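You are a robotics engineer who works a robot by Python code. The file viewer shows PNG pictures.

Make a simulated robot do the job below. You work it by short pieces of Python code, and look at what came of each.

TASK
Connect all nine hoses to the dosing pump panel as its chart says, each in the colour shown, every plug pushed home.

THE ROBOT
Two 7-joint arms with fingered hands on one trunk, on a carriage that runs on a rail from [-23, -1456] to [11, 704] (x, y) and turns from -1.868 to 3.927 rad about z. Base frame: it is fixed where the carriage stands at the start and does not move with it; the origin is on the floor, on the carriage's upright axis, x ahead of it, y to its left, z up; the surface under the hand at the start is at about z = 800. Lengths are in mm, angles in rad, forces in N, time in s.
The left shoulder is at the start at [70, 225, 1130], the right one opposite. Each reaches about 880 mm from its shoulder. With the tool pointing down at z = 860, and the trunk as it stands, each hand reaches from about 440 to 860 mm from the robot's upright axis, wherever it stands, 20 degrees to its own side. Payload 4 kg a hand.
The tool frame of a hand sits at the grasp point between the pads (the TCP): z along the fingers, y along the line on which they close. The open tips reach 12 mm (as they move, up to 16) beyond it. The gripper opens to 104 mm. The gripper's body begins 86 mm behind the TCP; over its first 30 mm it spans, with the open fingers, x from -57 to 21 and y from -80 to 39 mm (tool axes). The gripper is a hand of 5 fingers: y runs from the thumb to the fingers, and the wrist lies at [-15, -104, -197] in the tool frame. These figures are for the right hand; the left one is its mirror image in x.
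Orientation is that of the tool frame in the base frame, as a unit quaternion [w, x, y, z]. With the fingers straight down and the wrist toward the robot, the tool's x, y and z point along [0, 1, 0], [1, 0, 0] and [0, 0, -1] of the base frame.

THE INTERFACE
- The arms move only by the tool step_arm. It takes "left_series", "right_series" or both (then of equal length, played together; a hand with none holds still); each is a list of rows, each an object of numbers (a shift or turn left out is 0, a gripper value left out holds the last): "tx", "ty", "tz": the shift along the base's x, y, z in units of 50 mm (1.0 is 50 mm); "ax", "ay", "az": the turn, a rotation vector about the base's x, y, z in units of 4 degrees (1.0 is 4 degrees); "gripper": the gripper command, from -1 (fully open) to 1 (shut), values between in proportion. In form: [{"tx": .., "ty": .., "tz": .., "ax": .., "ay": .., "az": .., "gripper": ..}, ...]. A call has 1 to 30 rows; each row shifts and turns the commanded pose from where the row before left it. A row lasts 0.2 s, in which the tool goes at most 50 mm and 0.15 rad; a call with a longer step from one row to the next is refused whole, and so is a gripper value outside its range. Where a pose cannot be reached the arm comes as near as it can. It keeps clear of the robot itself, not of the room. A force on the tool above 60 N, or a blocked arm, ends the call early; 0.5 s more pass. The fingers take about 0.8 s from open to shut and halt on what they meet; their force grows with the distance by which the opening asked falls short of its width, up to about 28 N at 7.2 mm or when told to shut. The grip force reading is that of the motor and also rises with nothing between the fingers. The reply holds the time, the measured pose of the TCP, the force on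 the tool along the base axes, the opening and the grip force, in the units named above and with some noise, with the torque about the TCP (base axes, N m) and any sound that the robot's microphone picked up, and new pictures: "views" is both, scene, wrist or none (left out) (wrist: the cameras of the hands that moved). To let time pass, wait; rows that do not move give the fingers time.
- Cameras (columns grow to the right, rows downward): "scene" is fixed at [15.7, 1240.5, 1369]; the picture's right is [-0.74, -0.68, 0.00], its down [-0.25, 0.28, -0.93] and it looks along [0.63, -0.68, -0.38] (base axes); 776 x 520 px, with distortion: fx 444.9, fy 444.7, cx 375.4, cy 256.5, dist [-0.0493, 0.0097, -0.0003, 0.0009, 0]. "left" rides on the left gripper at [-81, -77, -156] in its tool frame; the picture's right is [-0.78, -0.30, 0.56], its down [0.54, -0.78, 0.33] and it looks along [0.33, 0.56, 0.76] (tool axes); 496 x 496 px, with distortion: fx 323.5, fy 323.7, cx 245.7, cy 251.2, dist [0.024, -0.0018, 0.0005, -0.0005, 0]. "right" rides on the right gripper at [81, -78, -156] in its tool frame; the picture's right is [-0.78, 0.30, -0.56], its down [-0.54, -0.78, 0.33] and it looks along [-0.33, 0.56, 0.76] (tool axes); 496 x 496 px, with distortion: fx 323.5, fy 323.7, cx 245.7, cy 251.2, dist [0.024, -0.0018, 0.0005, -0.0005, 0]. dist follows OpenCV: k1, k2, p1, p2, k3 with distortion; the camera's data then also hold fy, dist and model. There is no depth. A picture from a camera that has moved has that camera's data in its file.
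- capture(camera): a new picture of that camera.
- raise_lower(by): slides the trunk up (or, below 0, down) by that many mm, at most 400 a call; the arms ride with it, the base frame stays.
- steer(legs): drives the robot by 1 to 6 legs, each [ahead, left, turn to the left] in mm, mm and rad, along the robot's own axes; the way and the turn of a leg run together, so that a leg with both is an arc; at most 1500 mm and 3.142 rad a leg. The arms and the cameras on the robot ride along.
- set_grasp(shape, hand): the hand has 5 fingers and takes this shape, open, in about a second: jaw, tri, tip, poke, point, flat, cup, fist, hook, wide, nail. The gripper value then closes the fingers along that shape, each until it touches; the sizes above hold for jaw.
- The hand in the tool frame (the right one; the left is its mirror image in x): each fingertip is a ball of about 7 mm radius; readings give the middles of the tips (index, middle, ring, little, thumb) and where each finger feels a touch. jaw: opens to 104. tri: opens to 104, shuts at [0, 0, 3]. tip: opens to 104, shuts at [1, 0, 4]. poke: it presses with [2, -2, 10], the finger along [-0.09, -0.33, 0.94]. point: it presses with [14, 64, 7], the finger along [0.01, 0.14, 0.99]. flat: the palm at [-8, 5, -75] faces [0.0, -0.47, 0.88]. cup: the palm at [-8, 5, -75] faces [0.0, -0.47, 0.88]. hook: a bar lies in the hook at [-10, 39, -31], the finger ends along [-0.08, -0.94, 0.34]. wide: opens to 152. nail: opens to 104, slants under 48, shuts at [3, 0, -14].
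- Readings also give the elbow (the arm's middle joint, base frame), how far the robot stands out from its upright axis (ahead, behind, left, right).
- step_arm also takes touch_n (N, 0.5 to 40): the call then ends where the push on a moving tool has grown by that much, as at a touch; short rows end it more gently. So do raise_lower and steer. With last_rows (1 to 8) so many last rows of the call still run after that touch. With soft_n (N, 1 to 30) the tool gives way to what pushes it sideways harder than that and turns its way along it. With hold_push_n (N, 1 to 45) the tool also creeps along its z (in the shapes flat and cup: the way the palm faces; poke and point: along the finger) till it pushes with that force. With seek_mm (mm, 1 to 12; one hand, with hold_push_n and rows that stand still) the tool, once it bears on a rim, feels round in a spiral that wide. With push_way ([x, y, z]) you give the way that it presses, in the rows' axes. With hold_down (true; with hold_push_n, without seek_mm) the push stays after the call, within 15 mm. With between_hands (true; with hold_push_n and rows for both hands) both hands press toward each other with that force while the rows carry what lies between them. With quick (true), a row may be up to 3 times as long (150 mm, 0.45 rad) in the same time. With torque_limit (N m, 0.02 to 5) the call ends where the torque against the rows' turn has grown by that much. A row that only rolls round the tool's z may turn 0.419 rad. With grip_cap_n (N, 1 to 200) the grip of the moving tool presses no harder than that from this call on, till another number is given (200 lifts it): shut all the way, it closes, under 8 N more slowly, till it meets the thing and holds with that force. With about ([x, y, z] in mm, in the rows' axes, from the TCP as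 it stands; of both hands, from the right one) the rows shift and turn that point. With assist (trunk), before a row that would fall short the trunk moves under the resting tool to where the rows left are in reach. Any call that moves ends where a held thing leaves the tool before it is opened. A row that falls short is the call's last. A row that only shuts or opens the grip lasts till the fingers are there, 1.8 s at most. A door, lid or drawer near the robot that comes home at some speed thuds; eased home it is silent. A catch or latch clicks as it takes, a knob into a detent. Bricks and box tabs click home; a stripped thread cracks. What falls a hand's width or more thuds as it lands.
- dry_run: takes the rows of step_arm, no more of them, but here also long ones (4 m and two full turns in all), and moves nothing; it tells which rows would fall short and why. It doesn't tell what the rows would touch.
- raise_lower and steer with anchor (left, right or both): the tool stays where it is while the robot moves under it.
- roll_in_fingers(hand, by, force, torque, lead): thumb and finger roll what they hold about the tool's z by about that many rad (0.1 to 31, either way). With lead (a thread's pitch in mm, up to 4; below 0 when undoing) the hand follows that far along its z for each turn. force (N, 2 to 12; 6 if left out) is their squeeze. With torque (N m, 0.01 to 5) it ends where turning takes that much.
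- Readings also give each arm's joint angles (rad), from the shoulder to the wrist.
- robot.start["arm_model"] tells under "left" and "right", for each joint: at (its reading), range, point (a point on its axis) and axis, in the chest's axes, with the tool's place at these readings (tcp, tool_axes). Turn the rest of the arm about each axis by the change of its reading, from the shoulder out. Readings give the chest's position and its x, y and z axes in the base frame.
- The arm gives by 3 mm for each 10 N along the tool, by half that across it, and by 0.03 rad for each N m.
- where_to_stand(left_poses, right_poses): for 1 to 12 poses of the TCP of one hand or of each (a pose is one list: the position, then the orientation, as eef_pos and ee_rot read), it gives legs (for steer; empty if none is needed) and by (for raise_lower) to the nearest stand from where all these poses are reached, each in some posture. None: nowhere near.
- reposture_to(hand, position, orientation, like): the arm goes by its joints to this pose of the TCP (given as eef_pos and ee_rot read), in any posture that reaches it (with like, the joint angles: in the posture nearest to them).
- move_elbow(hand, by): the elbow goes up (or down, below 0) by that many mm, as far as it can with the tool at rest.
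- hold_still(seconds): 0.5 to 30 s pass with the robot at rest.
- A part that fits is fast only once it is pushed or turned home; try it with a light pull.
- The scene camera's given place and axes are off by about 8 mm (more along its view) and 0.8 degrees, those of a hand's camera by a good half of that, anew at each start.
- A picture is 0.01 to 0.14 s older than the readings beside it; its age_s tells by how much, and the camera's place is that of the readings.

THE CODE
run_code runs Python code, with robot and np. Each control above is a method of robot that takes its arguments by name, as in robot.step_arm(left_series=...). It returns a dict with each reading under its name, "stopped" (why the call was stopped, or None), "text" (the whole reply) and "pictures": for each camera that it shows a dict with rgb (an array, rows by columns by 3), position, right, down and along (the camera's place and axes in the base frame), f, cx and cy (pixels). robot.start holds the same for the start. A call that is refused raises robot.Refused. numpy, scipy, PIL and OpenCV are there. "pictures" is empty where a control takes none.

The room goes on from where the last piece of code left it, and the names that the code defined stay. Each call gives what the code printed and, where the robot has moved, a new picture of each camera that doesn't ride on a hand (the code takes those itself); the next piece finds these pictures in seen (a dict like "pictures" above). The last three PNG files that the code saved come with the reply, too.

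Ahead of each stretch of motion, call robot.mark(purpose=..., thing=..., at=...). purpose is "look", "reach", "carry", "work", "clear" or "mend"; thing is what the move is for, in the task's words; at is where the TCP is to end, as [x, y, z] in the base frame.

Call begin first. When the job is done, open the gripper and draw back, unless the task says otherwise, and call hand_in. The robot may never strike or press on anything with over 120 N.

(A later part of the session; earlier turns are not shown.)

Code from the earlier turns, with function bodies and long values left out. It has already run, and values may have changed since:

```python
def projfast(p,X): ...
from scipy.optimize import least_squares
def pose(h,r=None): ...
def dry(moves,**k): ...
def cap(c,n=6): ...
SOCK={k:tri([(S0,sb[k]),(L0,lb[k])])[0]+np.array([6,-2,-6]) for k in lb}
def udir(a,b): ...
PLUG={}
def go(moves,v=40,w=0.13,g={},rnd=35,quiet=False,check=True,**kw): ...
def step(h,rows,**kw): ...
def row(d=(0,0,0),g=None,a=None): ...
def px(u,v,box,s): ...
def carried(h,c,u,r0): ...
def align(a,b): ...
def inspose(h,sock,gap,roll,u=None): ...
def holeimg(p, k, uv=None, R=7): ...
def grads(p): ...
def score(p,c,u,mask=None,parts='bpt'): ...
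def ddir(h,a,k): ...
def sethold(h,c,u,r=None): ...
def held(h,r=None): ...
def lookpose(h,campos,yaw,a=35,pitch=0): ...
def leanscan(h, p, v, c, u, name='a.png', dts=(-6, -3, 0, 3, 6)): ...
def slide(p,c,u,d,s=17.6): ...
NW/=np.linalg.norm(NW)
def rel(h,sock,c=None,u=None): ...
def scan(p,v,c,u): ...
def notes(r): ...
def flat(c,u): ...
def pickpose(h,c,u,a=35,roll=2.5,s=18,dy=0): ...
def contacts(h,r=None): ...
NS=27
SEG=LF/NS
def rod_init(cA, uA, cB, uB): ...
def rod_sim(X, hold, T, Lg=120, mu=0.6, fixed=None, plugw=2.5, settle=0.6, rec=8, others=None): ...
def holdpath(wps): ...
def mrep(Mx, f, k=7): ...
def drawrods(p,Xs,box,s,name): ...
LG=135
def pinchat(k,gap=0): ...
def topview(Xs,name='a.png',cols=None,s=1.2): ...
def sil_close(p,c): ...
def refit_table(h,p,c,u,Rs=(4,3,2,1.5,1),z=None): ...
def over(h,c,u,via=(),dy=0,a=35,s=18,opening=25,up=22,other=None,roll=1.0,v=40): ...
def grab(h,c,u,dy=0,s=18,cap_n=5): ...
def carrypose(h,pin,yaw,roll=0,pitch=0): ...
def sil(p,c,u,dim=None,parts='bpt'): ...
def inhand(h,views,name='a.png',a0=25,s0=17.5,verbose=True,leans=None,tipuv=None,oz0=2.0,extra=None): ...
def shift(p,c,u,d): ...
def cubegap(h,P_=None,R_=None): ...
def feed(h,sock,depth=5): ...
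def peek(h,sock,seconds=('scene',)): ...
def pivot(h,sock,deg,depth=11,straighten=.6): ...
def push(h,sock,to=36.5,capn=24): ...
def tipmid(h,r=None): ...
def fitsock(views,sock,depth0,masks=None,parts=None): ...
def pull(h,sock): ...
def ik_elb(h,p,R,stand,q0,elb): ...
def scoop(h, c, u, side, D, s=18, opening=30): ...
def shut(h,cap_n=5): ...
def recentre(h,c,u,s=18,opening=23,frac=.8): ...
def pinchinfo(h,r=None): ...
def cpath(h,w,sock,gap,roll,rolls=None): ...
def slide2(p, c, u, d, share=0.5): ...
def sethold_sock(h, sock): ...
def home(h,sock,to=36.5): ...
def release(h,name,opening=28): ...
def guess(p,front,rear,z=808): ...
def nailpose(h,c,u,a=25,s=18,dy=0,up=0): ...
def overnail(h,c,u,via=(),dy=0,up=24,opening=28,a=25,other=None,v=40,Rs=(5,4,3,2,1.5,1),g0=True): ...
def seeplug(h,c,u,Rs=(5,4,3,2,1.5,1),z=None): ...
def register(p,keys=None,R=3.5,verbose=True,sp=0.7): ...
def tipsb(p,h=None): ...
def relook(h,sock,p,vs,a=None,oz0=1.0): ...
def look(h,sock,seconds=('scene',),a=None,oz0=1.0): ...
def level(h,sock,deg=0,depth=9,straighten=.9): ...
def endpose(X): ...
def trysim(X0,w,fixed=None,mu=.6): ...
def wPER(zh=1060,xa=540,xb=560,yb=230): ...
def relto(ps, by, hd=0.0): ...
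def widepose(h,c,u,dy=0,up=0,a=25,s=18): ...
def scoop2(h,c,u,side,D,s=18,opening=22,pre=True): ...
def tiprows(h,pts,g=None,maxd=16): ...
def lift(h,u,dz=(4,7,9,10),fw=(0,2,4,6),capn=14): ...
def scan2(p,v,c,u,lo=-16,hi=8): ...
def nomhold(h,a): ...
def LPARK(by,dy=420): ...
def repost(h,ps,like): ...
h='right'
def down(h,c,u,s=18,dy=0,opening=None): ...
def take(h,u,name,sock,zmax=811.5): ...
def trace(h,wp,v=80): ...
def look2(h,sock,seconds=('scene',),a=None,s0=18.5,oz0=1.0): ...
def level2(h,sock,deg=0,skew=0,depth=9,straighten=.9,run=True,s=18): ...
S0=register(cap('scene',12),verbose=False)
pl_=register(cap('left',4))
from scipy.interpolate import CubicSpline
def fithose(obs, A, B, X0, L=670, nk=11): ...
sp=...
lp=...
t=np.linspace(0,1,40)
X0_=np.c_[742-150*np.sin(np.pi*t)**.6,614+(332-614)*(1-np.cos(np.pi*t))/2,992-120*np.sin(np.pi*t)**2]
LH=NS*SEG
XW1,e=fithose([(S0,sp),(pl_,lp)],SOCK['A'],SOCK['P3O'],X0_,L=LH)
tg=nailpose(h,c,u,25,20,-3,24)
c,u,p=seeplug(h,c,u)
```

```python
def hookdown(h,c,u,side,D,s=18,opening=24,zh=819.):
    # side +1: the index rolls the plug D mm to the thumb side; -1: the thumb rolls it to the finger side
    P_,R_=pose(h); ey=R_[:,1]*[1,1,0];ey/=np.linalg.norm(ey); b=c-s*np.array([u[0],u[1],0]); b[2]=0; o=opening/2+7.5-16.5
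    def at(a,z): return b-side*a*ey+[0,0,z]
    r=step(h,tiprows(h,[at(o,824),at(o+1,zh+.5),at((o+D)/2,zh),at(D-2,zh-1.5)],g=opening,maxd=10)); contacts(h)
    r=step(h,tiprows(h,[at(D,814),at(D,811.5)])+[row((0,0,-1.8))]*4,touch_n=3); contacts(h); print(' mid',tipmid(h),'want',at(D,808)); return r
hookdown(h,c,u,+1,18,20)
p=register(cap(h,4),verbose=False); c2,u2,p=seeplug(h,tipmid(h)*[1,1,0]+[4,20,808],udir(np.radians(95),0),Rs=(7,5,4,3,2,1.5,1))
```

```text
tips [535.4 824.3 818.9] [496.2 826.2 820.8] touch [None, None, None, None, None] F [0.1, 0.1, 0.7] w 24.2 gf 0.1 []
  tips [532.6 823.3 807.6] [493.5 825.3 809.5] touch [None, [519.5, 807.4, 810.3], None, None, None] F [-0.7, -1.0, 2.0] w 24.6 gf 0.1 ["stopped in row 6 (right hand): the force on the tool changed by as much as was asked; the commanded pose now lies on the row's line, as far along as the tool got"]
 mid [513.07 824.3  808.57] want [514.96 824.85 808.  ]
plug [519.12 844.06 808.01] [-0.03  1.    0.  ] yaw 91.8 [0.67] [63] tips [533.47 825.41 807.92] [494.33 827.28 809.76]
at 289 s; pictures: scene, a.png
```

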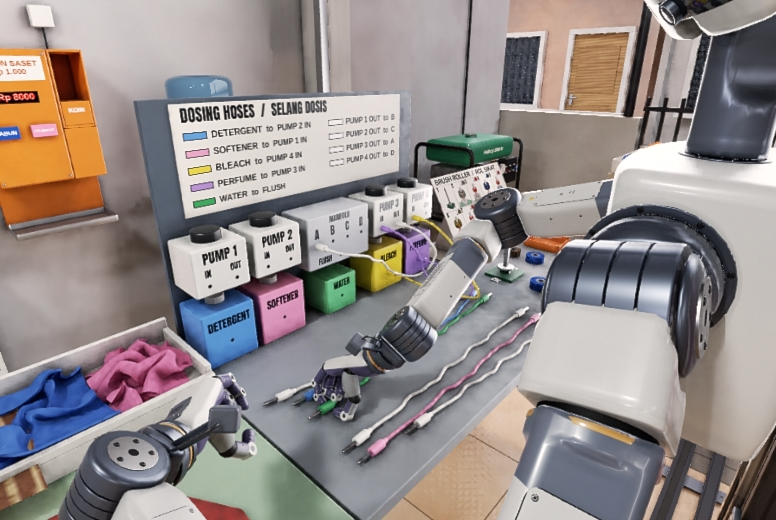

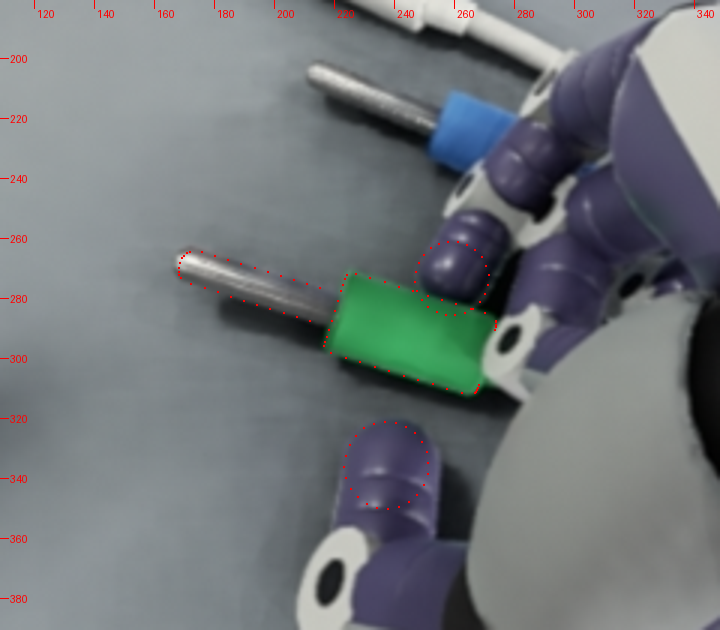

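```python
def shut2(h,d=(0,0,0),cap_n=5):
    r=step(h,[row(d,g=0),row(g=0)],grip_cap_n=cap_n,hold_push_n=3,push_way=[0,0,-1]); contacts(h); return r
def take(h,u,name,sock,d=(0,0,0),zmax=811.5):
    if tipmid(h)[2]>zmax+1: print('TOO HIGH'); return None
    shut2(h,d); print(' mid',tipmid(h))
    if tipmid(h)[2]>zmax: print('TOO HIGH'); return None
    robot.mark(purpose="carry",thing=name,at=pinchat(sock,41).round().tolist())
    lift(h,u); p=register(cap(h,4),verbose=False); c,u=inhand(h,[p],a0=23,s0=18.5,oz0=1.0); sethold(h,c,u,p['r']); pinchinfo(h); return p
p=take(h,np.array([0,1.,0]),'green hose','WAT',d=(4.5,0,0))
```

```text
tips [537.2 825.2 806.9] [505.5 826.2 808.6] touch [None, [524.0, 808.7, 809.4], None, None, None] F [0.0, 0.1, 1.9] w 19.3 gf 0.0 []
 mid [521.34 825.68 807.74]
  tips [527.1 838.2 837.6] [510.2 837.1 838.4] touch [None, None, None, None, None] F [0.3, 1.1, -0.1] w 3.5 gf 0.0 []
  alts [(14.8, 27.9, 3.0), (14.5, 34.8, 2.6), (14.3, 28.9, 3.0), (14.3, 32.2, 2.6), (12.8, 16.9, 2.4), (12.5, 16.6, 2.3)]
tip [511.29 887.49 833.21] pitch -2.9 yaw 97.9 | lean,skew,grip,oy,oz [ 27.93 -10.03  20.53  -1.57   2.98]
  NO PINCH [None, None, None, None, None]
at 292 s; pictures: scene, a.png
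```

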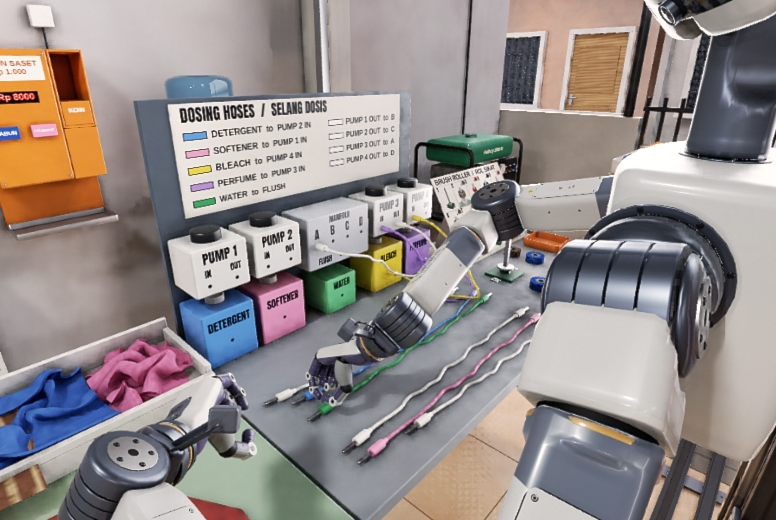

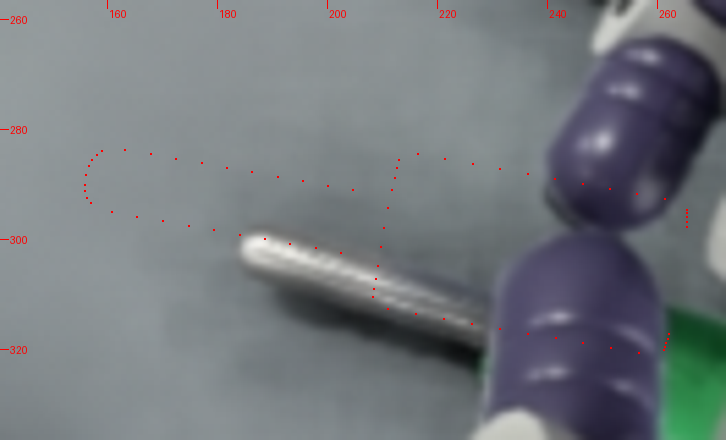

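```python
robot.mark(purpose="mend",thing="green hose",at=[521,825,815])
r=step(h,tiprows(h,[(520,830,834),(521,826,828)],g=24)+[row()]); c,u,p=seeplug(h,np.array([521.,845,808]),udir(np.radians(91),0))
```

```text
plug [520.85 844.33 808.  ] [0.01 1.   0.  ] yaw 89.5 [0.76] [46] tips [540.13 826.98 826.39] [501.63 827.49 827.62]
at 292 s; pictures: scene, a.png
```

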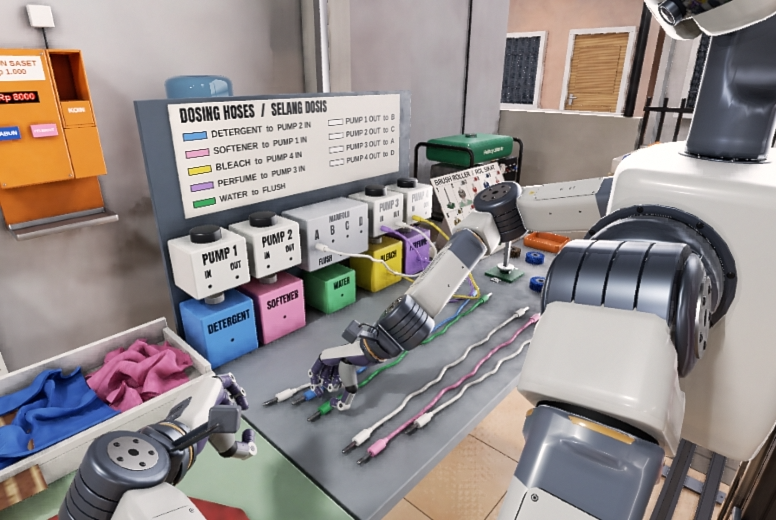

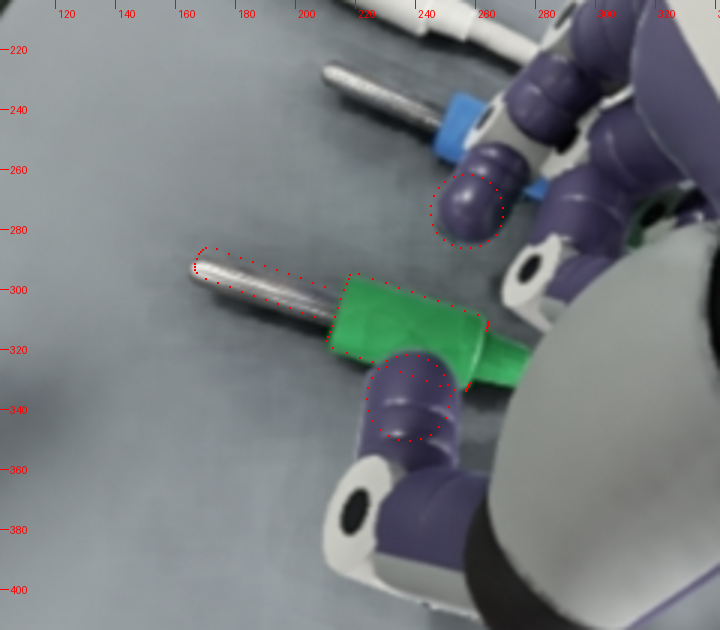

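```python
def take(h,u,name,sock,zmax=811.5):
    if tipmid(h)[2]>zmax+1: print('TOO HIGH'); return None
    r=shut(h); print(' mid',tipmid(h)); t=r.get(h+'_touch') or [None]*5
    if tipmid(h)[2]>zmax or t[0] is None or t[4] is None or r[h+'_finger_force']<3 or not 7.5<r[h+'_gripper_width']<14: print('NO GOOD PINCH'); return None
    robot.mark(purpose="carry",thing=name,at=pinchat(sock,41).round().tolist())
    lift(h,u); p=register(cap(h,4),verbose=False); c,u=inhand(h,[p],a0=23,s0=18.5,oz0=1.0); sethold(h,c,u,p['r']); pinchinfo(h); return p
b=c-20*u+[-2,0,0]
r=step(h,tiprows(h,[b+[0,0,11],b+[0,0,5]])+[row((0,0,-1.8))]*5,touch_n=3); contacts(h); print(tipmid(h),b)
p=take(h,u,'green hose','WAT')
```

```text
tips [539.  823.8 807. ] [499.6 822.8 810.8] touch [[539.3, 820.1, 801.1], [521.4, 806.3, 811.0], None, None, None] F [0.2, -0.4, 0.7] w 23.7 gf 0.1 ["stopped in row 7 (right hand): the force on the tool changed by as much as was asked; the commanded pose now lies on the row's line, as far along as the tool got"]
[519.3  823.29 808.86] [518.67 824.33 807.99]
  tips [531.7 823.9 807.2] [506.6 823.1 808. ] touch [[529.6, 823.0, 804.8], None, None, None, [512.3, 823.5, 807.8]] F [0.3, -0.1, 3.7] w 9.6 gf 4.3 []
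 mid [519.14 823.49 807.59]
  tips [530.6 833.7 834.3] [506.  834.  836.5] touch [[526.1, 834.7, 835.1], None, None, None, [512.4, 833.9, 836.9]] F [-0.1, 0.4, -0.2] w 8.8 gf 6.1 []
  alts [(75.9, 21.1, 2.8), (74.2, 21.7, 2.0), (74.2, 21.7, 2.0), (74.1, 21.7, 2.0), (74.1, 21.7, 2.0), (74.1, 21.7, 2.0)]
tip [518.38 885.7  836.66] pitch 3.9 yaw 93.5 | lean,skew,grip,oy,oz [21.09 -5.69 20.88  2.29  2.75]
  pinch: out [-0.7 -0.4] tips [  2.6  10.5 -12.8] [  2.8 -14.1 -14.9] w 8.8 gf 6.1
at 298 s; pictures: scene, a.png
```

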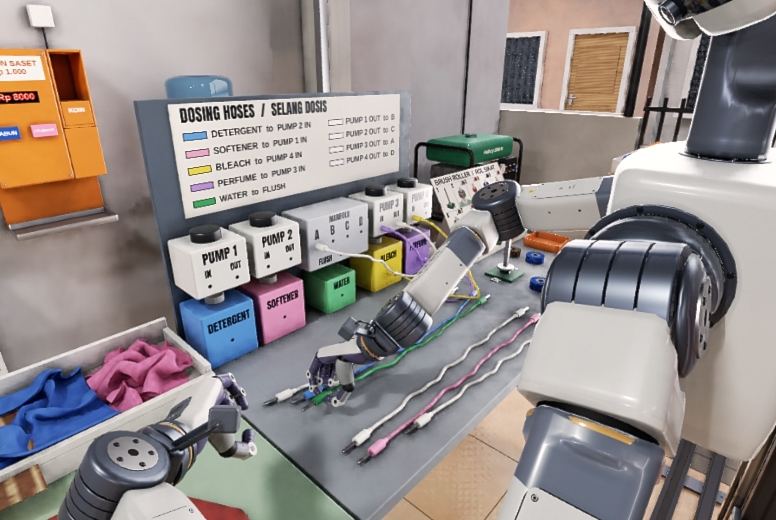

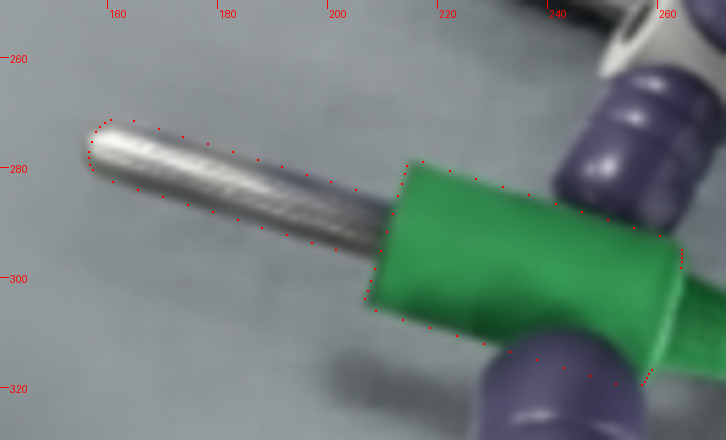

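```python
c,u=held(h); pin=c-18*u; GL=rod_init(c*[1,1,0]+[0,0,804],None,np.array([522.,256,808]),None)
def wG(xt=500,yt=860,zt=1380,xd=500,yd=700,xl=540):
    return [(pin,93,3),([510,880,950],88,25),([490,900,1200],70,45),([xt,yt,zt],25,55),([xd,yd,zt-110],5,48),([xl,575,1020],-8,28),([xl+50,545,885],-6,10),(pinchat('WAT',41),0,0),(pinchat('WAT',0),0,0)]
Xs=[]
for kw in [dict(),dict(zt=1420),dict(xt=540,xd=540),dict(xt=460,xd=460,xl=520),dict(yt=900,yd=760),dict(zt=1340)]:
    print(kw); X,fr=trysim(GL,wG(**kw)); Xs.append(X)
    if not kw: fr0=fr
topview(Xs); topview(fr0,'b.png')
```

```text
{}
(array([348., 858., 804.]), 101) yaw max 21.0 end 0.8 | pitch max 38.6 end -15.3 [ 3.  6. -2. -7. 19.  8.  1.] [-12. -12. -15.  -9. -14. -15. -15.]
{'zt': 1420}
(array([353., 864., 804.]), 101) yaw max 28.0 end 0.5 | pitch max 38.6 end -15.3 [ 3.  5.  2.  3. 23.  8.  0.] [-12. -12. -16. -13. -12. -16. -15.]
{'xt': 540, 'xd': 540}
(array([385., 878., 804.]), 93) yaw max 19.5 end 0.9 | pitch max 38.6 end -15.3 [  3.   5.  -1. -11.  17.   7.   1.] [-12. -12. -14. -10. -14. -15. -15.]
{'xt': 460, 'xd': 460, 'xl': 520}
(array([318., 846., 804.]), 110) yaw max 21.4 end -0.4 | pitch max 38.6 end -15.3 [ 3.  6. -2. -2. 19.  8. -0.] [-12. -12. -14.  -8. -13. -15. -15.]
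{'yt': 900, 'yd': 760}
(array([362., 882., 804.]), 101) yaw max 16.7 end -1.4 | pitch max 38.6 end -15.3 [ 3.  6. -2. -8. 16.  5. -1.] [-12. -12. -15.  -8. -16. -15. -15.]
{'zt': 1340}
(array([421., 879., 804.]), 84) yaw max 16.1 end 2.8 | pitch max 38.6 end -15.2 [  3.   5.  -0. -11.  10.   7.   3.] [-12. -12. -15.  -9.  -7. -15. -15.]
at 298 s; pictures: a.png, b.png
```

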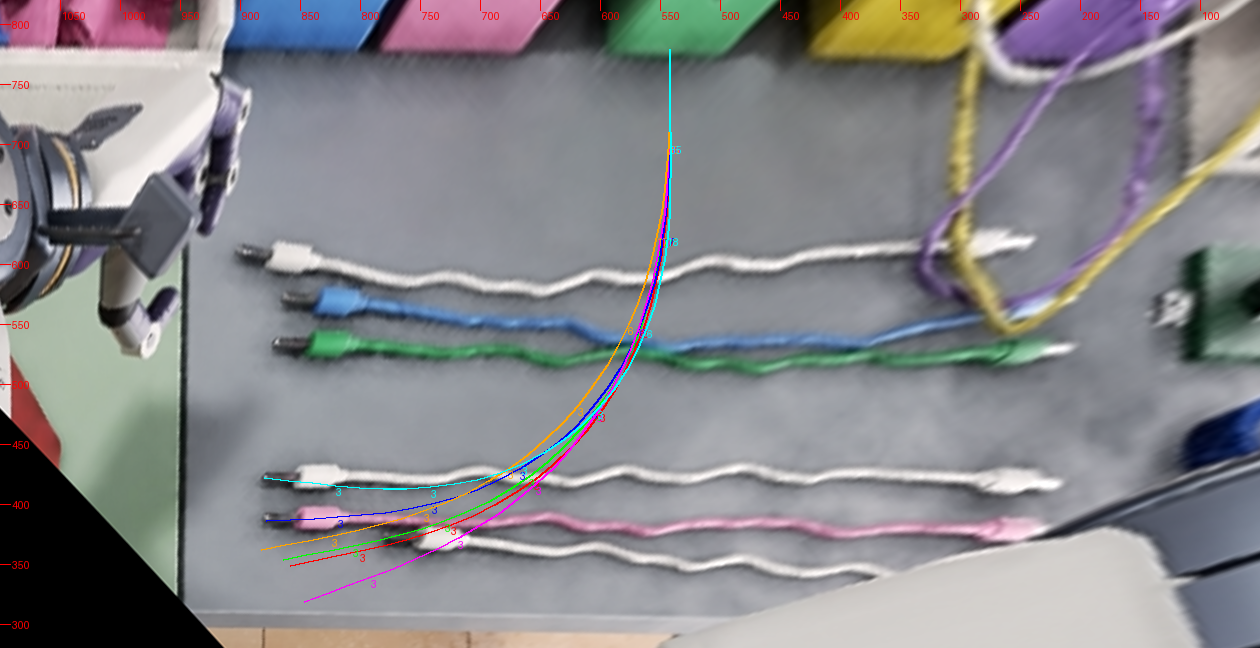

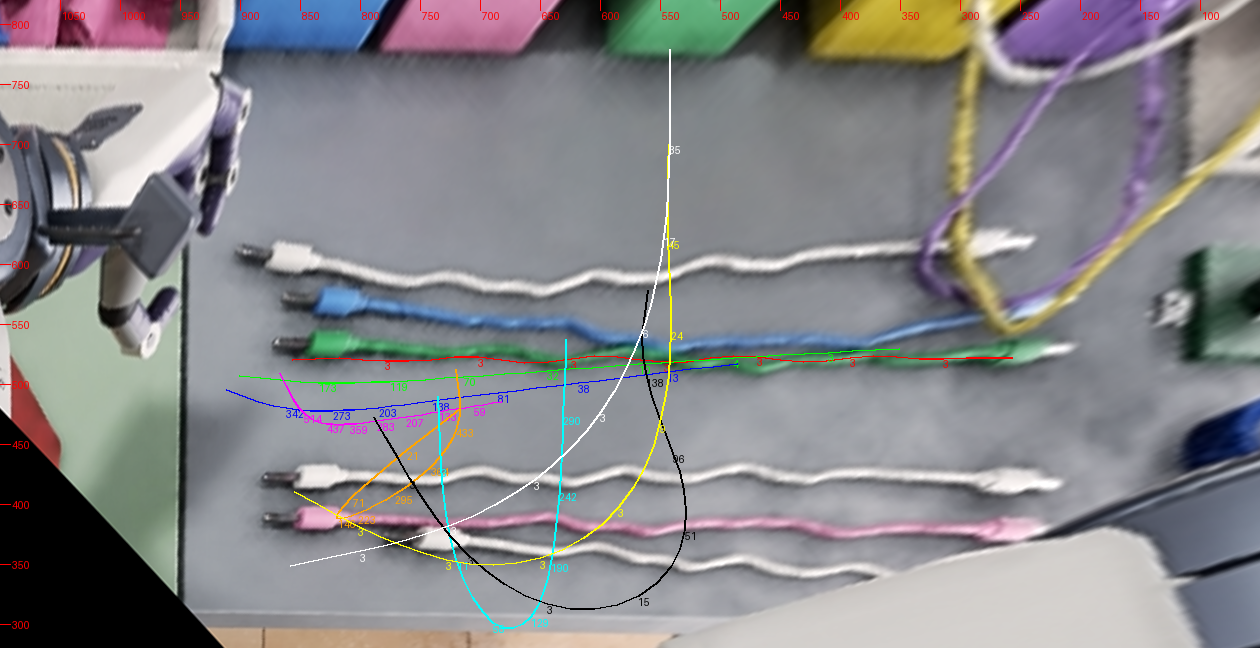

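```python
def trysim2(X0,w,fixed=None,mu=.6,quiet=False):
    f,T=holdpath(w); X,Mx,fr=rod_sim(X0,f,T,LG,mu,fixed=fixed,rec=32); A=np.concatenate(fr); low=A[A[:,2]<814]
    tr=np.array([x[-1] for x in fr]); 
    if not quiet: print(endpose(X),*mrep(Mx,f),'minx %.0f'%low[:,0].min(),'end x %.0f..%.0f y max %.0f'%(tr[:,0].min(),tr[:,0].max(),tr[:,1].max()))
    return X,fr
def wG(xt=540,yt=920,zt=1390,xd=540,yd=800,zd=1230,ya=-50):
    return [(pin,93,3),([515,880,950],88,25),([520,920,1200],65,45),([xt,yt,zt],10,58),([xd,yd,zd],ya*.7,48),([570,680,1000],ya,28),([620,600,885],ya*.75,12),([685,552,850],-14,3),(pinchat('WAT',41),0,0),(pinchat('WAT',0),0,0)]
Xs=[]
for kw in [dict(),dict(zt=1420,zd=1260),dict(xt=580,xd=580),dict(xt=580,xd=580,ya=-35),dict(yt=880,yd=760,xt=580,xd=570),dict(zt=1350,zd=1200)]:
    print(kw); X,fr=trysim2(GL,wG(**kw)); Xs.append(X)
    if not kw: fr0=fr
topview(Xs); topview(fr0[4::3],'b.png')
```

```text
{}
(array([460., 975., 804.]), 92) yaw max 18.3 end -11.6 | pitch max 38.6 end -15.5 [  4.   6.  -1.  -6.   1.   1. -12.] [-12. -12. -11.  -5.   5. -15. -16.] minx 354 end x 460..555 y max 999
{'zt': 1420, 'zd': 1260}
(array([411., 970., 804.]), 107) yaw max 21.4 end -14.6 | pitch max 38.6 end -15.8 [  4.   6.   3.  -3.  20.  -2. -15.] [-12. -12. -13.  -6.  -9. -15. -16.] minx 331 end x 411..529 y max 1035
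{'xt': 580, 'xd': 580}
(array([509., 992., 804.]), 84) yaw max 16.2 end -12.8 | pitch max 38.6 end -15.6 [  4.   6.   0.  -9.  -0.  -1. -13.] [-12. -12. -10.  -7.   4. -15. -16.] minx 382 end x 509..595 y max 1010
{'xt': 580, 'xd': 580, 'ya': -35}
(array([501., 992., 804.]), 86) yaw max 16.8 end -13.2 | pitch max 38.6 end -15.6 [  4.   6.   0. -11.   7.  -3. -13.] [-12. -12. -10.  -8.  -3. -15. -16.] minx 376 end x 501..591 y max 1015
{'yt': 880, 'yd': 760, 'xt': 580, 'xd': 570}
(array([524., 983., 804.]), 78) yaw max 17.3 end -10.7 | pitch max 38.6 end -15.5 [  4.   6.   1.  -9.   2.  -0. -11.] [-12. -12.  -9.  -6.   5. -15. -15.] minx 379 end x 512..601 y max 990
{'zt': 1350, 'zd': 1200}
(array([314., 837., 804.]), -179) yaw max 31.4 end -21.9 | pitch max 38.6 end -16.3 [  3.   6.   2.  -7.  -9. -31. -22.] [-12. -12. -13.  -7.   9. -11. -16.] minx 314 end x 314..530 y max 837
at 298 s; pictures: a.png, b.png
```

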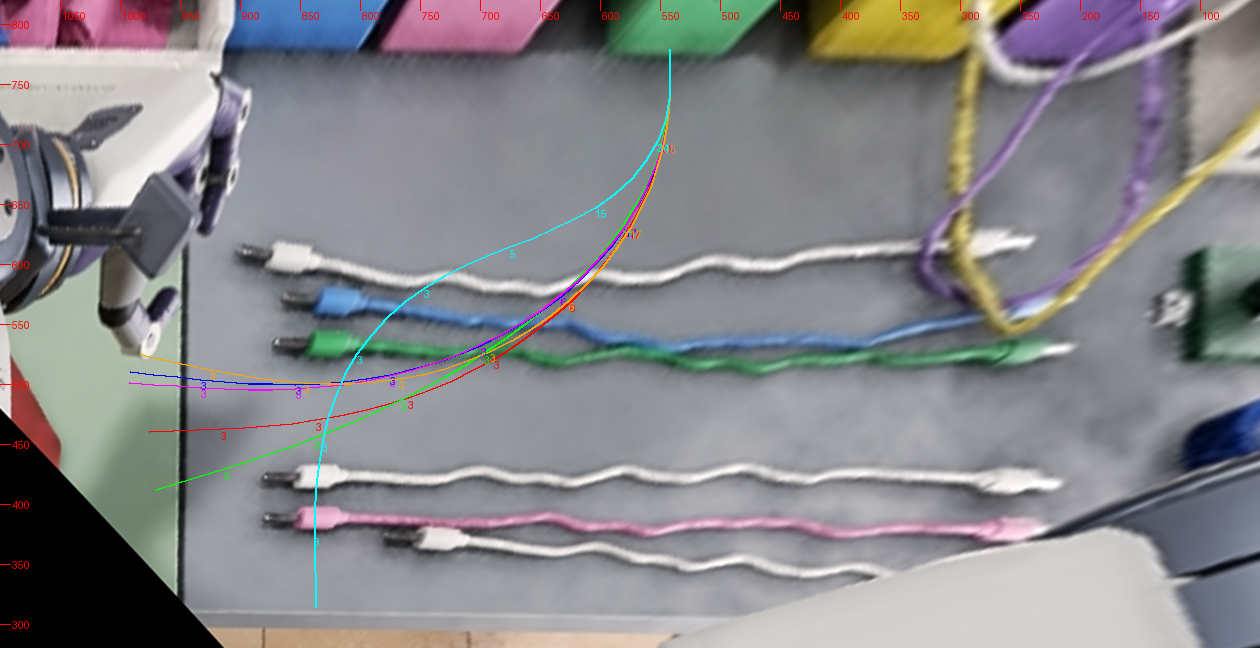

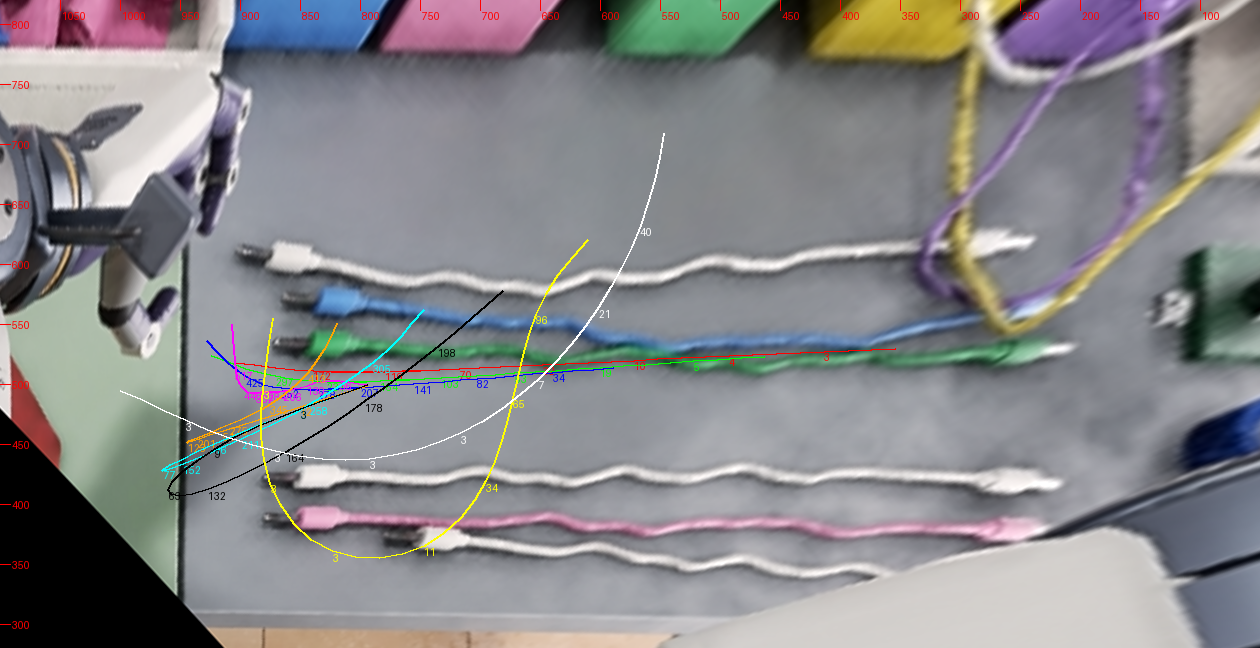

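```python
def wG(x1=600,z1=1080,x2=620,y2=540,ya=35,y3=480,x3=590,y0=830,yw=20):
    return [(pin,93,3),([525,y0,950],78,20),([x1,700,z1],35,28),([x2,y2,z1],yw,28),([x3,y3,950],ya,18),([x3+35,y3+25,865],ya*.85,8),([690,538,848],8,2),(pinchat('WAT',41),0,0),(pinchat('WAT',0),0,0)]
Xs=[]
for kw in [dict(),dict(x1=640,x2=660,yw=0),dict(z1=1160,x1=640,x2=660,yw=5),dict(z1=1000,yw=5),dict(y3=520,ya=20,x3=610,yw=0),dict(y3=520,ya=20,x3=610,yw=0,z1=1160,y0=880)]:
    print(kw); X,fr=trysim2(GL,wG(**kw)); Xs.append(X)
    if not kw: fr0=fr
topview(Xs); topview(fr0[8::3],'b.png')
```

```text
{}
(array([558., 236., 804.]), -49) yaw max 31.7 end -8.4 | pitch max 38.5 end -15.1 [  5.   2. -13. -30. -10. -10.  -8.] [-17. -22. -21.  -4.  18. -14. -15.] minx 429 end x 521..595 y max 278
{'x1': 640, 'x2': 660, 'yw': 0}
(array([565., 237., 804.]), -47) yaw max 32.8 end -8.4 | pitch max 38.5 end -15.0 [  5.   2.  -7. -30. -12. -20.  -8.] [-16. -22. -22.  -8.  14. -19. -15.] minx 432 end x 521..599 y max 276
{'z1': 1160, 'x1': 640, 'x2': 660, 'yw': 5}
(array([615., 307., 804.]), -31) yaw max 29.4 end -15.9 | pitch max 38.5 end -15.0 [  6.   8.  -1. -25. -18. -13. -16.] [-17. -24. -29. -19.   4.  20. -15.] minx 447 end x 522..642 y max 337
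{'z1': 1000, 'yw': 5}
(array([561., 223., 804.]), -50) yaw max 32.4 end -6.8 | pitch max 38.5 end -15.1 [  5.  -9. -22. -30.  -8.  -9.  -7.] [-15. -18.  -7.   9.  22. -13. -15.] minx 435 end x 520..596 y max 268
{'y3': 520, 'ya': 20, 'x3': 610, 'yw': 0}
(array([517., 221., 804.]), -59) yaw max 36.1 end -6.9 | pitch max 38.5 end -15.1 [  6.   2.  -7. -25. -25.  -7.  -7.] [-14. -22. -23. -11.  23. -14. -15.] minx 410 end x 517..567 y max 270
{'y3': 520, 'ya': 20, 'x3': 610, 'yw': 0, 'z1': 1160, 'y0': 880}
(array([513., 277., 804.]), -56) yaw max 32.0 end -13.3 | pitch max 38.6 end -15.2 [  4.   3.   1. -17. -24. -32. -13.] [-18. -25. -30. -22.   9.  -5. -15.] minx 414 end x 513..569 y max 322
at 298 s; pictures: a.png, b.png
```

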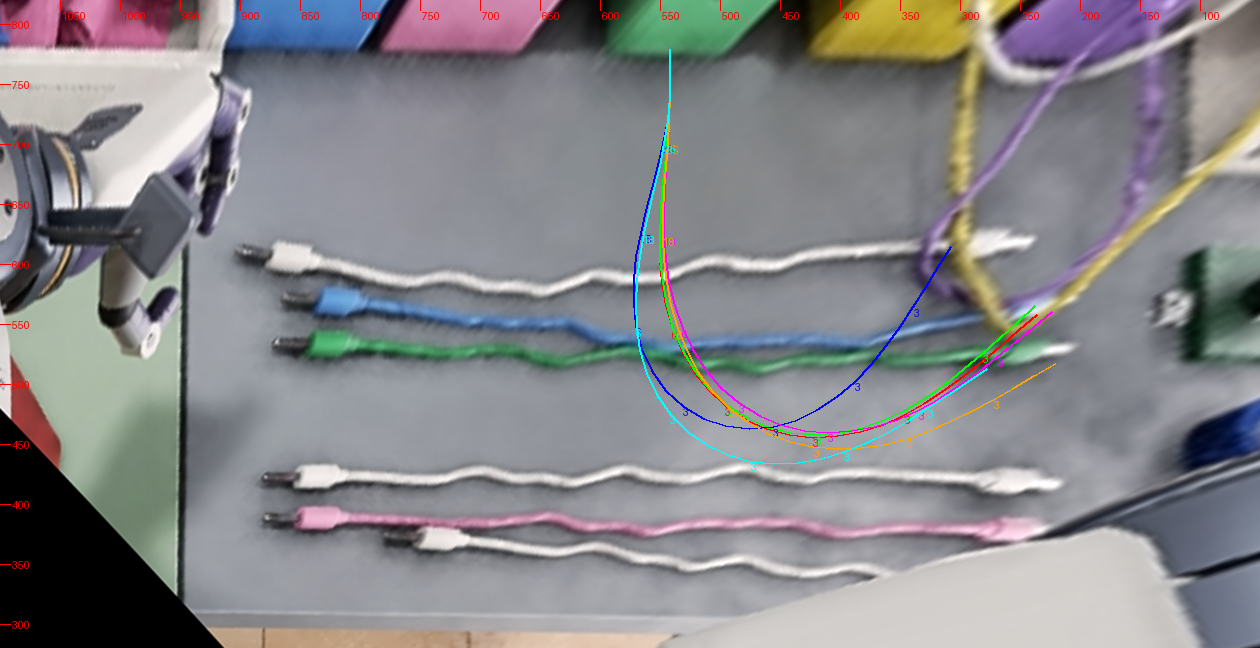

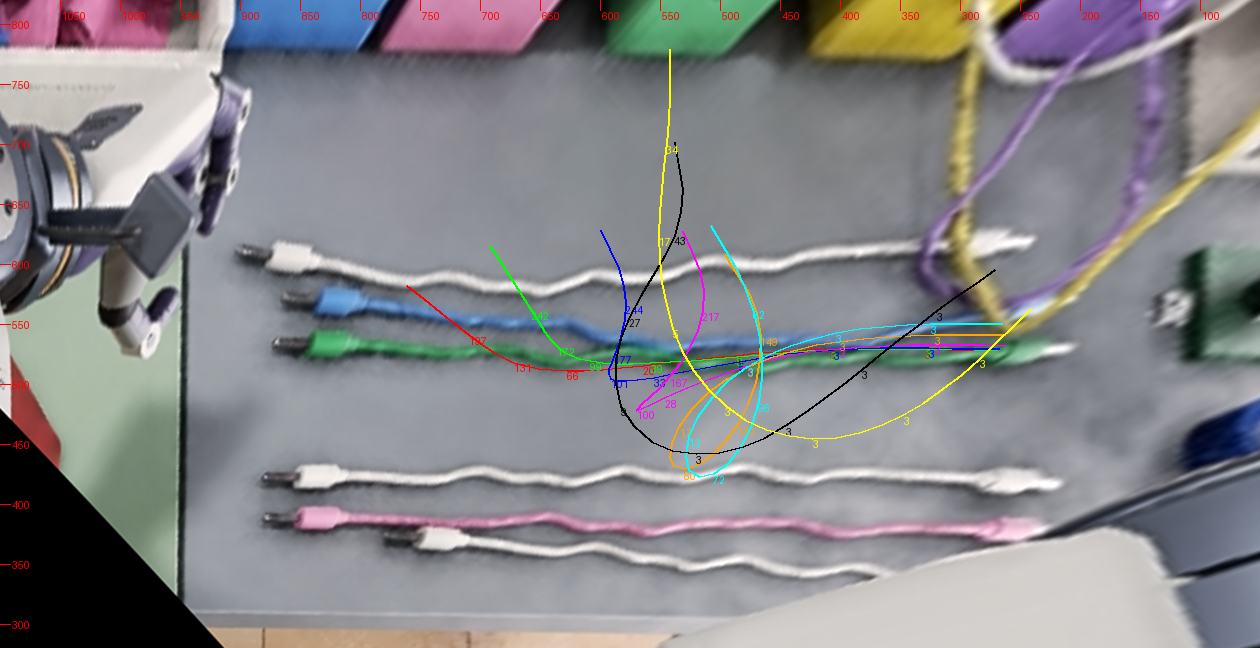

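```python
def wG(xt=440,yt=400,zt=1330,xa=470,ya=500,za=1170,xb=560,yb=535,zb=1020,pt=55):
    return [(pin,93,3),([515,790,990],88,28),([490,640,1160],80,42),([xt,yt,zt],55,pt),([xa,ya,za],45,42),([xb,yb,zb],25,28),([630,540,885],8,10),([690,542,848],2,2),(pinchat('WAT',41),0,0),(pinchat('WAT',0),0,0)]
Xs=[]
for kw in [dict(),dict(xt=400,xa=430,xb=540),dict(yt=340,ya=450,yb=500),dict(xt=420,yt=330,zt=1380,xa=440,ya=420,za=1200,xb=540,yb=490),dict(xt=450,yt=250,zt=1420,xa=450,ya=380,za=1250,xb=530,yb=480,zb=1060),dict(zt=1260,yt=460,pt=45)]:
    print(kw); X,fr=trysim2(GL,wG(**kw)); Xs.append(X)
    if not kw: fr0=fr
topview(Xs); topview(fr0[8::3],'b.png')
```

```text
{}
(array([451., 184., 804.]), -79) yaw max 19.8 end -1.2 | pitch max 38.6 end -15.2 [  2.   1.  -0.  -6. -18.  -6.  -1.] [-15. -18. -15. -17. -15. -16. -15.] minx 364 end x 451..533 y max 256
{'xt': 400, 'xa': 430, 'xb': 540}
(array([445., 180., 804.]), -81) yaw max 17.3 end -0.3 | pitch max 38.6 end -15.2 [  2.   1.   0.  -4. -16.  -6.  -0.] [-15. -18. -15. -18. -15. -16. -15.] minx 354 end x 445..534 y max 256
{'yt': 340, 'ya': 450, 'yb': 500}
(array([438., 171., 804.]), -84) yaw max 16.9 end 1.2 | pitch max 38.6 end -15.2 [  2.   1.  -2.  -6. -16.  -3.   1.] [-15. -18. -16. -15. -15. -16. -15.] minx 350 end x 438..535 y max 256
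{'xt': 420, 'yt': 330, 'zt': 1380, 'xa': 440, 'ya': 420, 'za': 1200, 'xb': 540, 'yb': 490}
(array([390., 175., 804.]), -97) yaw max 17.1 end 3.5 | pitch max 38.6 end -15.3 [  2.   1.  -0.  -4. -15.  -4.   4.] [-16. -18. -15. -15. -13. -16. -15.] minx 324 end x 390..532 y max 263
{'xt': 450, 'yt': 250, 'zt': 1420, 'xa': 450, 'ya': 380, 'za': 1250, 'xb': 530, 'yb': 480, 'zb': 1060}
(array([342., 194., 804.]), -109) yaw max 15.9 end 5.0 | pitch max 38.6 end -15.4 [  2.   0.  -1.   0. -14.  -7.   5.] [-17. -19. -15. -11. -16. -19. -15.] minx 318 end x 342..532 y max 261
{'zt': 1260, 'yt': 460, 'pt': 45}
(array([462., 186., 804.]), -76) yaw max 22.5 end -1.7 | pitch max 38.6 end -15.2 [  2.   2.  -0.  -9. -22.  -5.  -2.] [-13. -18. -21. -18. -14. -16. -15.] minx 370 end x 462..541 y max 256
at 298 s; pictures: a.png, b.png
```

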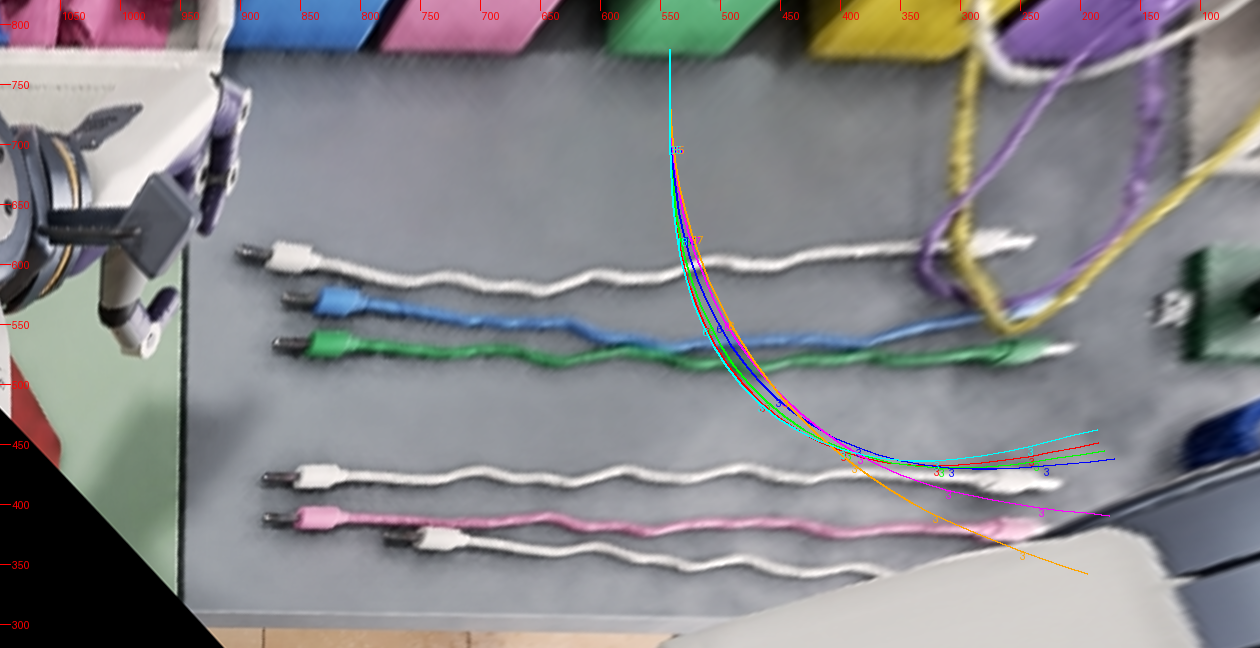

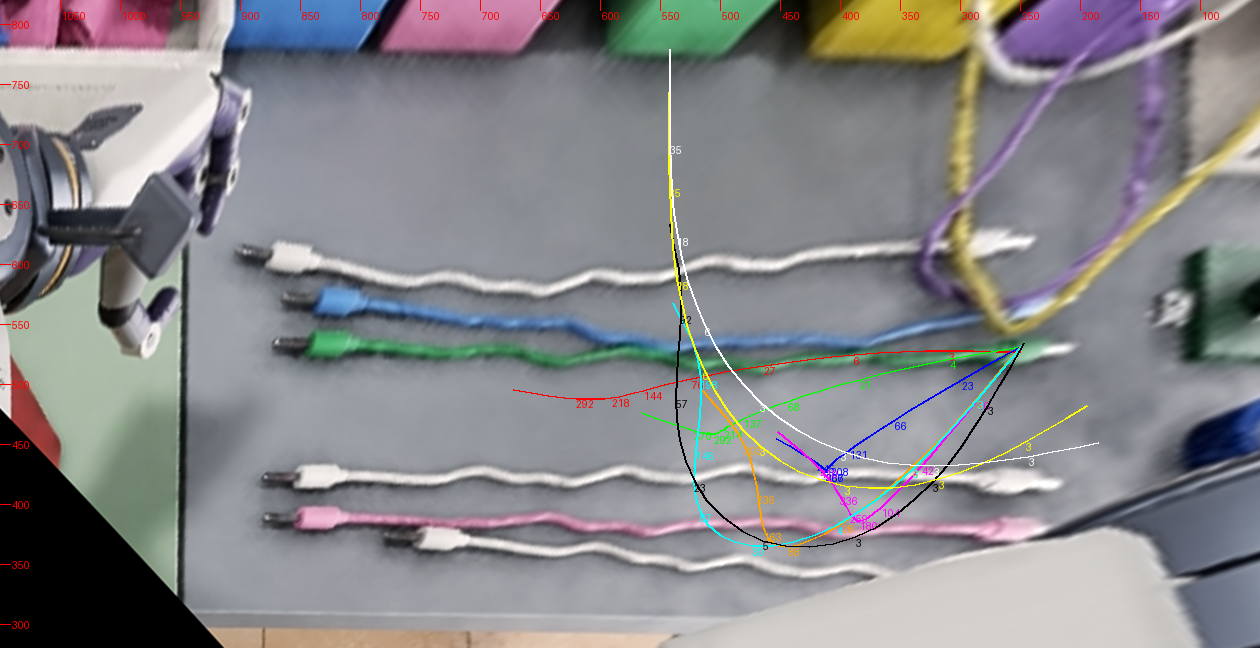

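```python
def wG(xt=500,yt=430,zt=1290,xa=530,ya=490,za=1160,xb=580,yb=525,zb=1020,pt=48,yw=(55,40,25)):
    return [(pin,93,3),([520,790,990],86,26),([510,640,1150],72,38),([xt,yt,zt],yw[0],pt),([xa,ya,za],yw[1],38),([xb,yb,zb],yw[2],26),([630,537,890],10,10),([690,542,848],2,2),(pinchat('WAT',41),0,0),(pinchat('WAT',0),0,0)]
Xs=[]
for kw in [dict(),dict(yw=(40,25,15)),dict(yw=(25,15,10)),dict(yt=380,ya=450,yb=500,yw=(35,30,25)),dict(yt=380,ya=450,yb=500,xt=540,xa=560,xb=590,yw=(35,30,25)),dict(yt=400,zt=1250,pt=42,ya=460,za=1130,yb=510,yw=(35,30,22))]:
    print(kw); X,fr=trysim2(GL,wG(**kw)); Xs.append(X)
topview(Xs)
w=wG(yt=380,ya=450,yb=500,yw=(35,30,25))[1:-3]; wp=cpath(h,w,'WAT',14,20,rolls=[0,0,3,8,14,20]); dry({h:wp},v=40); trace(h,wp,100)
```

```text
{}
(array([465., 187., 804.]), -75) yaw max 27.8 end -2.0 | pitch max 38.6 end -15.2 [  2.   1.  -1. -10. -24.  -7.  -2.] [-14. -21. -20. -21. -13. -16. -15.] minx 376 end x 465..539 y max 256
{'yw': (40, 25, 15)}
(array([463., 189., 804.]), -75) yaw max 25.6 end -2.1 | pitch max 38.6 end -15.2 [  2.   1.  -1.  -8. -21.  -7.  -2.] [-14. -21. -20. -19. -13. -16. -15.] minx 376 end x 463..537 y max 256
{'yw': (25, 15, 10)}
(array([464., 189., 804.]), -75) yaw max 25.3 end -2.2 | pitch max 38.6 end -15.2 [  2.   1.  -0.  -7. -20.  -8.  -2.] [-14. -21. -19. -19. -13. -16. -15.] minx 377 end x 464..537 y max 256
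{'yt': 380, 'ya': 450, 'yb': 500, 'yw': (35, 30, 25)}
(array([459., 184., 804.]), -77) yaw max 25.6 end -1.4 | pitch max 38.6 end -15.2 [  2.   1.  -3.  -9. -23.  -8.  -1.] [-16. -21. -20. -17. -13. -17. -15.] minx 369 end x 459..538 y max 256
{'yt': 380, 'ya': 450, 'yb': 500, 'xt': 540, 'xa': 560, 'xb': 590, 'yw': (35, 30, 25)}
(array([468., 187., 804.]), -74) yaw max 30.5 end -2.1 | pitch max 38.6 end -15.2 [  2.   1.  -3. -11. -26.  -8.  -2.] [-16. -21. -20. -19. -11. -16. -15.] minx 378 end x 468..541 y max 256
{'yt': 400, 'zt': 1250, 'pt': 42, 'ya': 460, 'za': 1130, 'yb': 510, 'yw': (35, 30, 22)}
(array([478., 182., 804.]), -73) yaw max 24.4 end -1.6 | pitch max 38.6 end -15.2 [  2.   1.  -5. -11. -23.  -5.  -2.] [-14. -21. -23. -17. -13. -16. -15.] minx 377 end x 478..553 y max 256
(coarse)
33 rows: every row is in reach
right fingertips at the last pose, as now bent (base frame): [[713.0, 535.0, 839.0], [687.0, 538.0, 880.0], [670.0, 541.0, 882.0], [657.0, 543.0, 883.0], [715.0, 558.0, 849.0]]
[520. 824. 869.] [ 1.31  0.19 -1.81  1.73 -2.7   1.05 -0.95] e 0.0 m 0.17 elb [ 400.  405. 1110.] wr [ 409.  716. 1030.]
[519. 796. 962.] [ 1.3   0.38 -1.62  1.96 -2.72  1.08 -0.86] e 0.0 m 0.14 elb [ 387.  344. 1115.] wr [ 398.  664. 1096.]
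[ 516.  738. 1039.] [ 1.34  0.57 -1.49  2.17 -2.67  1.15 -0.79] e 0.0 m 0.19 elb [ 365.  284. 1134.] wr [ 379.  604. 1155.]
[ 512.  672. 1111.] [ 1.42  0.77 -1.37  2.32 -2.55  1.18 -0.73] e 0.0 m 0.19 elb [ 331.  227. 1167.] wr [ 359.  543. 1212.]
[ 509.  594. 1168.] [ 1.55  1.   -1.32  2.43 -2.42  1.21 -0.65] e 0.0 m 0.08 elb [ 277.  175. 1201.] wr [ 335.  485. 1257.]
[ 508.  508. 1215.] [ 1.66  1.22 -1.26  2.47 -2.29  1.25 -0.61] e 0.0 m 0.04 elb [ 211.  137. 1219.] wr [ 312.  432. 1294.]
[ 506.  422. 1261.] [ 1.72  1.39 -1.16  2.44 -2.17  1.3  -0.65] e 0.0 m 0.08 elb [ 154.  119. 1221.] wr [ 297.  383. 1332.]
[ 516.  412. 1231.] [ 1.75  1.36 -1.28  2.44 -2.24  1.38 -0.55] e 0.0 m 0.08 elb [ 164.  121. 1223.] wr [ 309.  392. 1314.]
[ 535.  455. 1146.] [ 1.74  1.17 -1.54  2.42 -2.4   1.45 -0.36] e 0.0 m 0.09 elb [ 224.  144. 1227.] wr [ 340.  442. 1253.]
[ 564.  487. 1058.] [ 1.67  0.98 -1.71  2.28 -2.46  1.43 -0.25] e 0.0 m 0.23 elb [ 280.  178. 1218.] wr [ 385.  479. 1192.]
[595. 516. 970.] [ 1.61  0.77 -1.84  2.04 -2.39  1.4  -0.15] e 0.0 m 0.47 elb [ 334.  228. 1206.] wr [ 441.  521. 1132.]
[633. 540. 885.] [ 1.52  0.53 -1.89  1.67 -2.2   1.35 -0.13] e 0.0 m 0.65 elb [ 378.  295. 1181.] wr [ 516.  565. 1074.]
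[686. 546. 847.] [ 1.45  0.33 -1.85  1.24 -2.03  1.34 -0.29] e 0.0 m 0.67 elb [ 400.  357. 1155.] wr [ 598.  585. 1048.]
[716. 548. 830.] [ 1.4   0.2  -1.81  0.93 -1.97  1.34 -0.42] e 0.0 m 0.60 elb [ 406.  402. 1137.] wr [ 642.  593. 1036.]
at 298 s; pictures: scene, a.png
```

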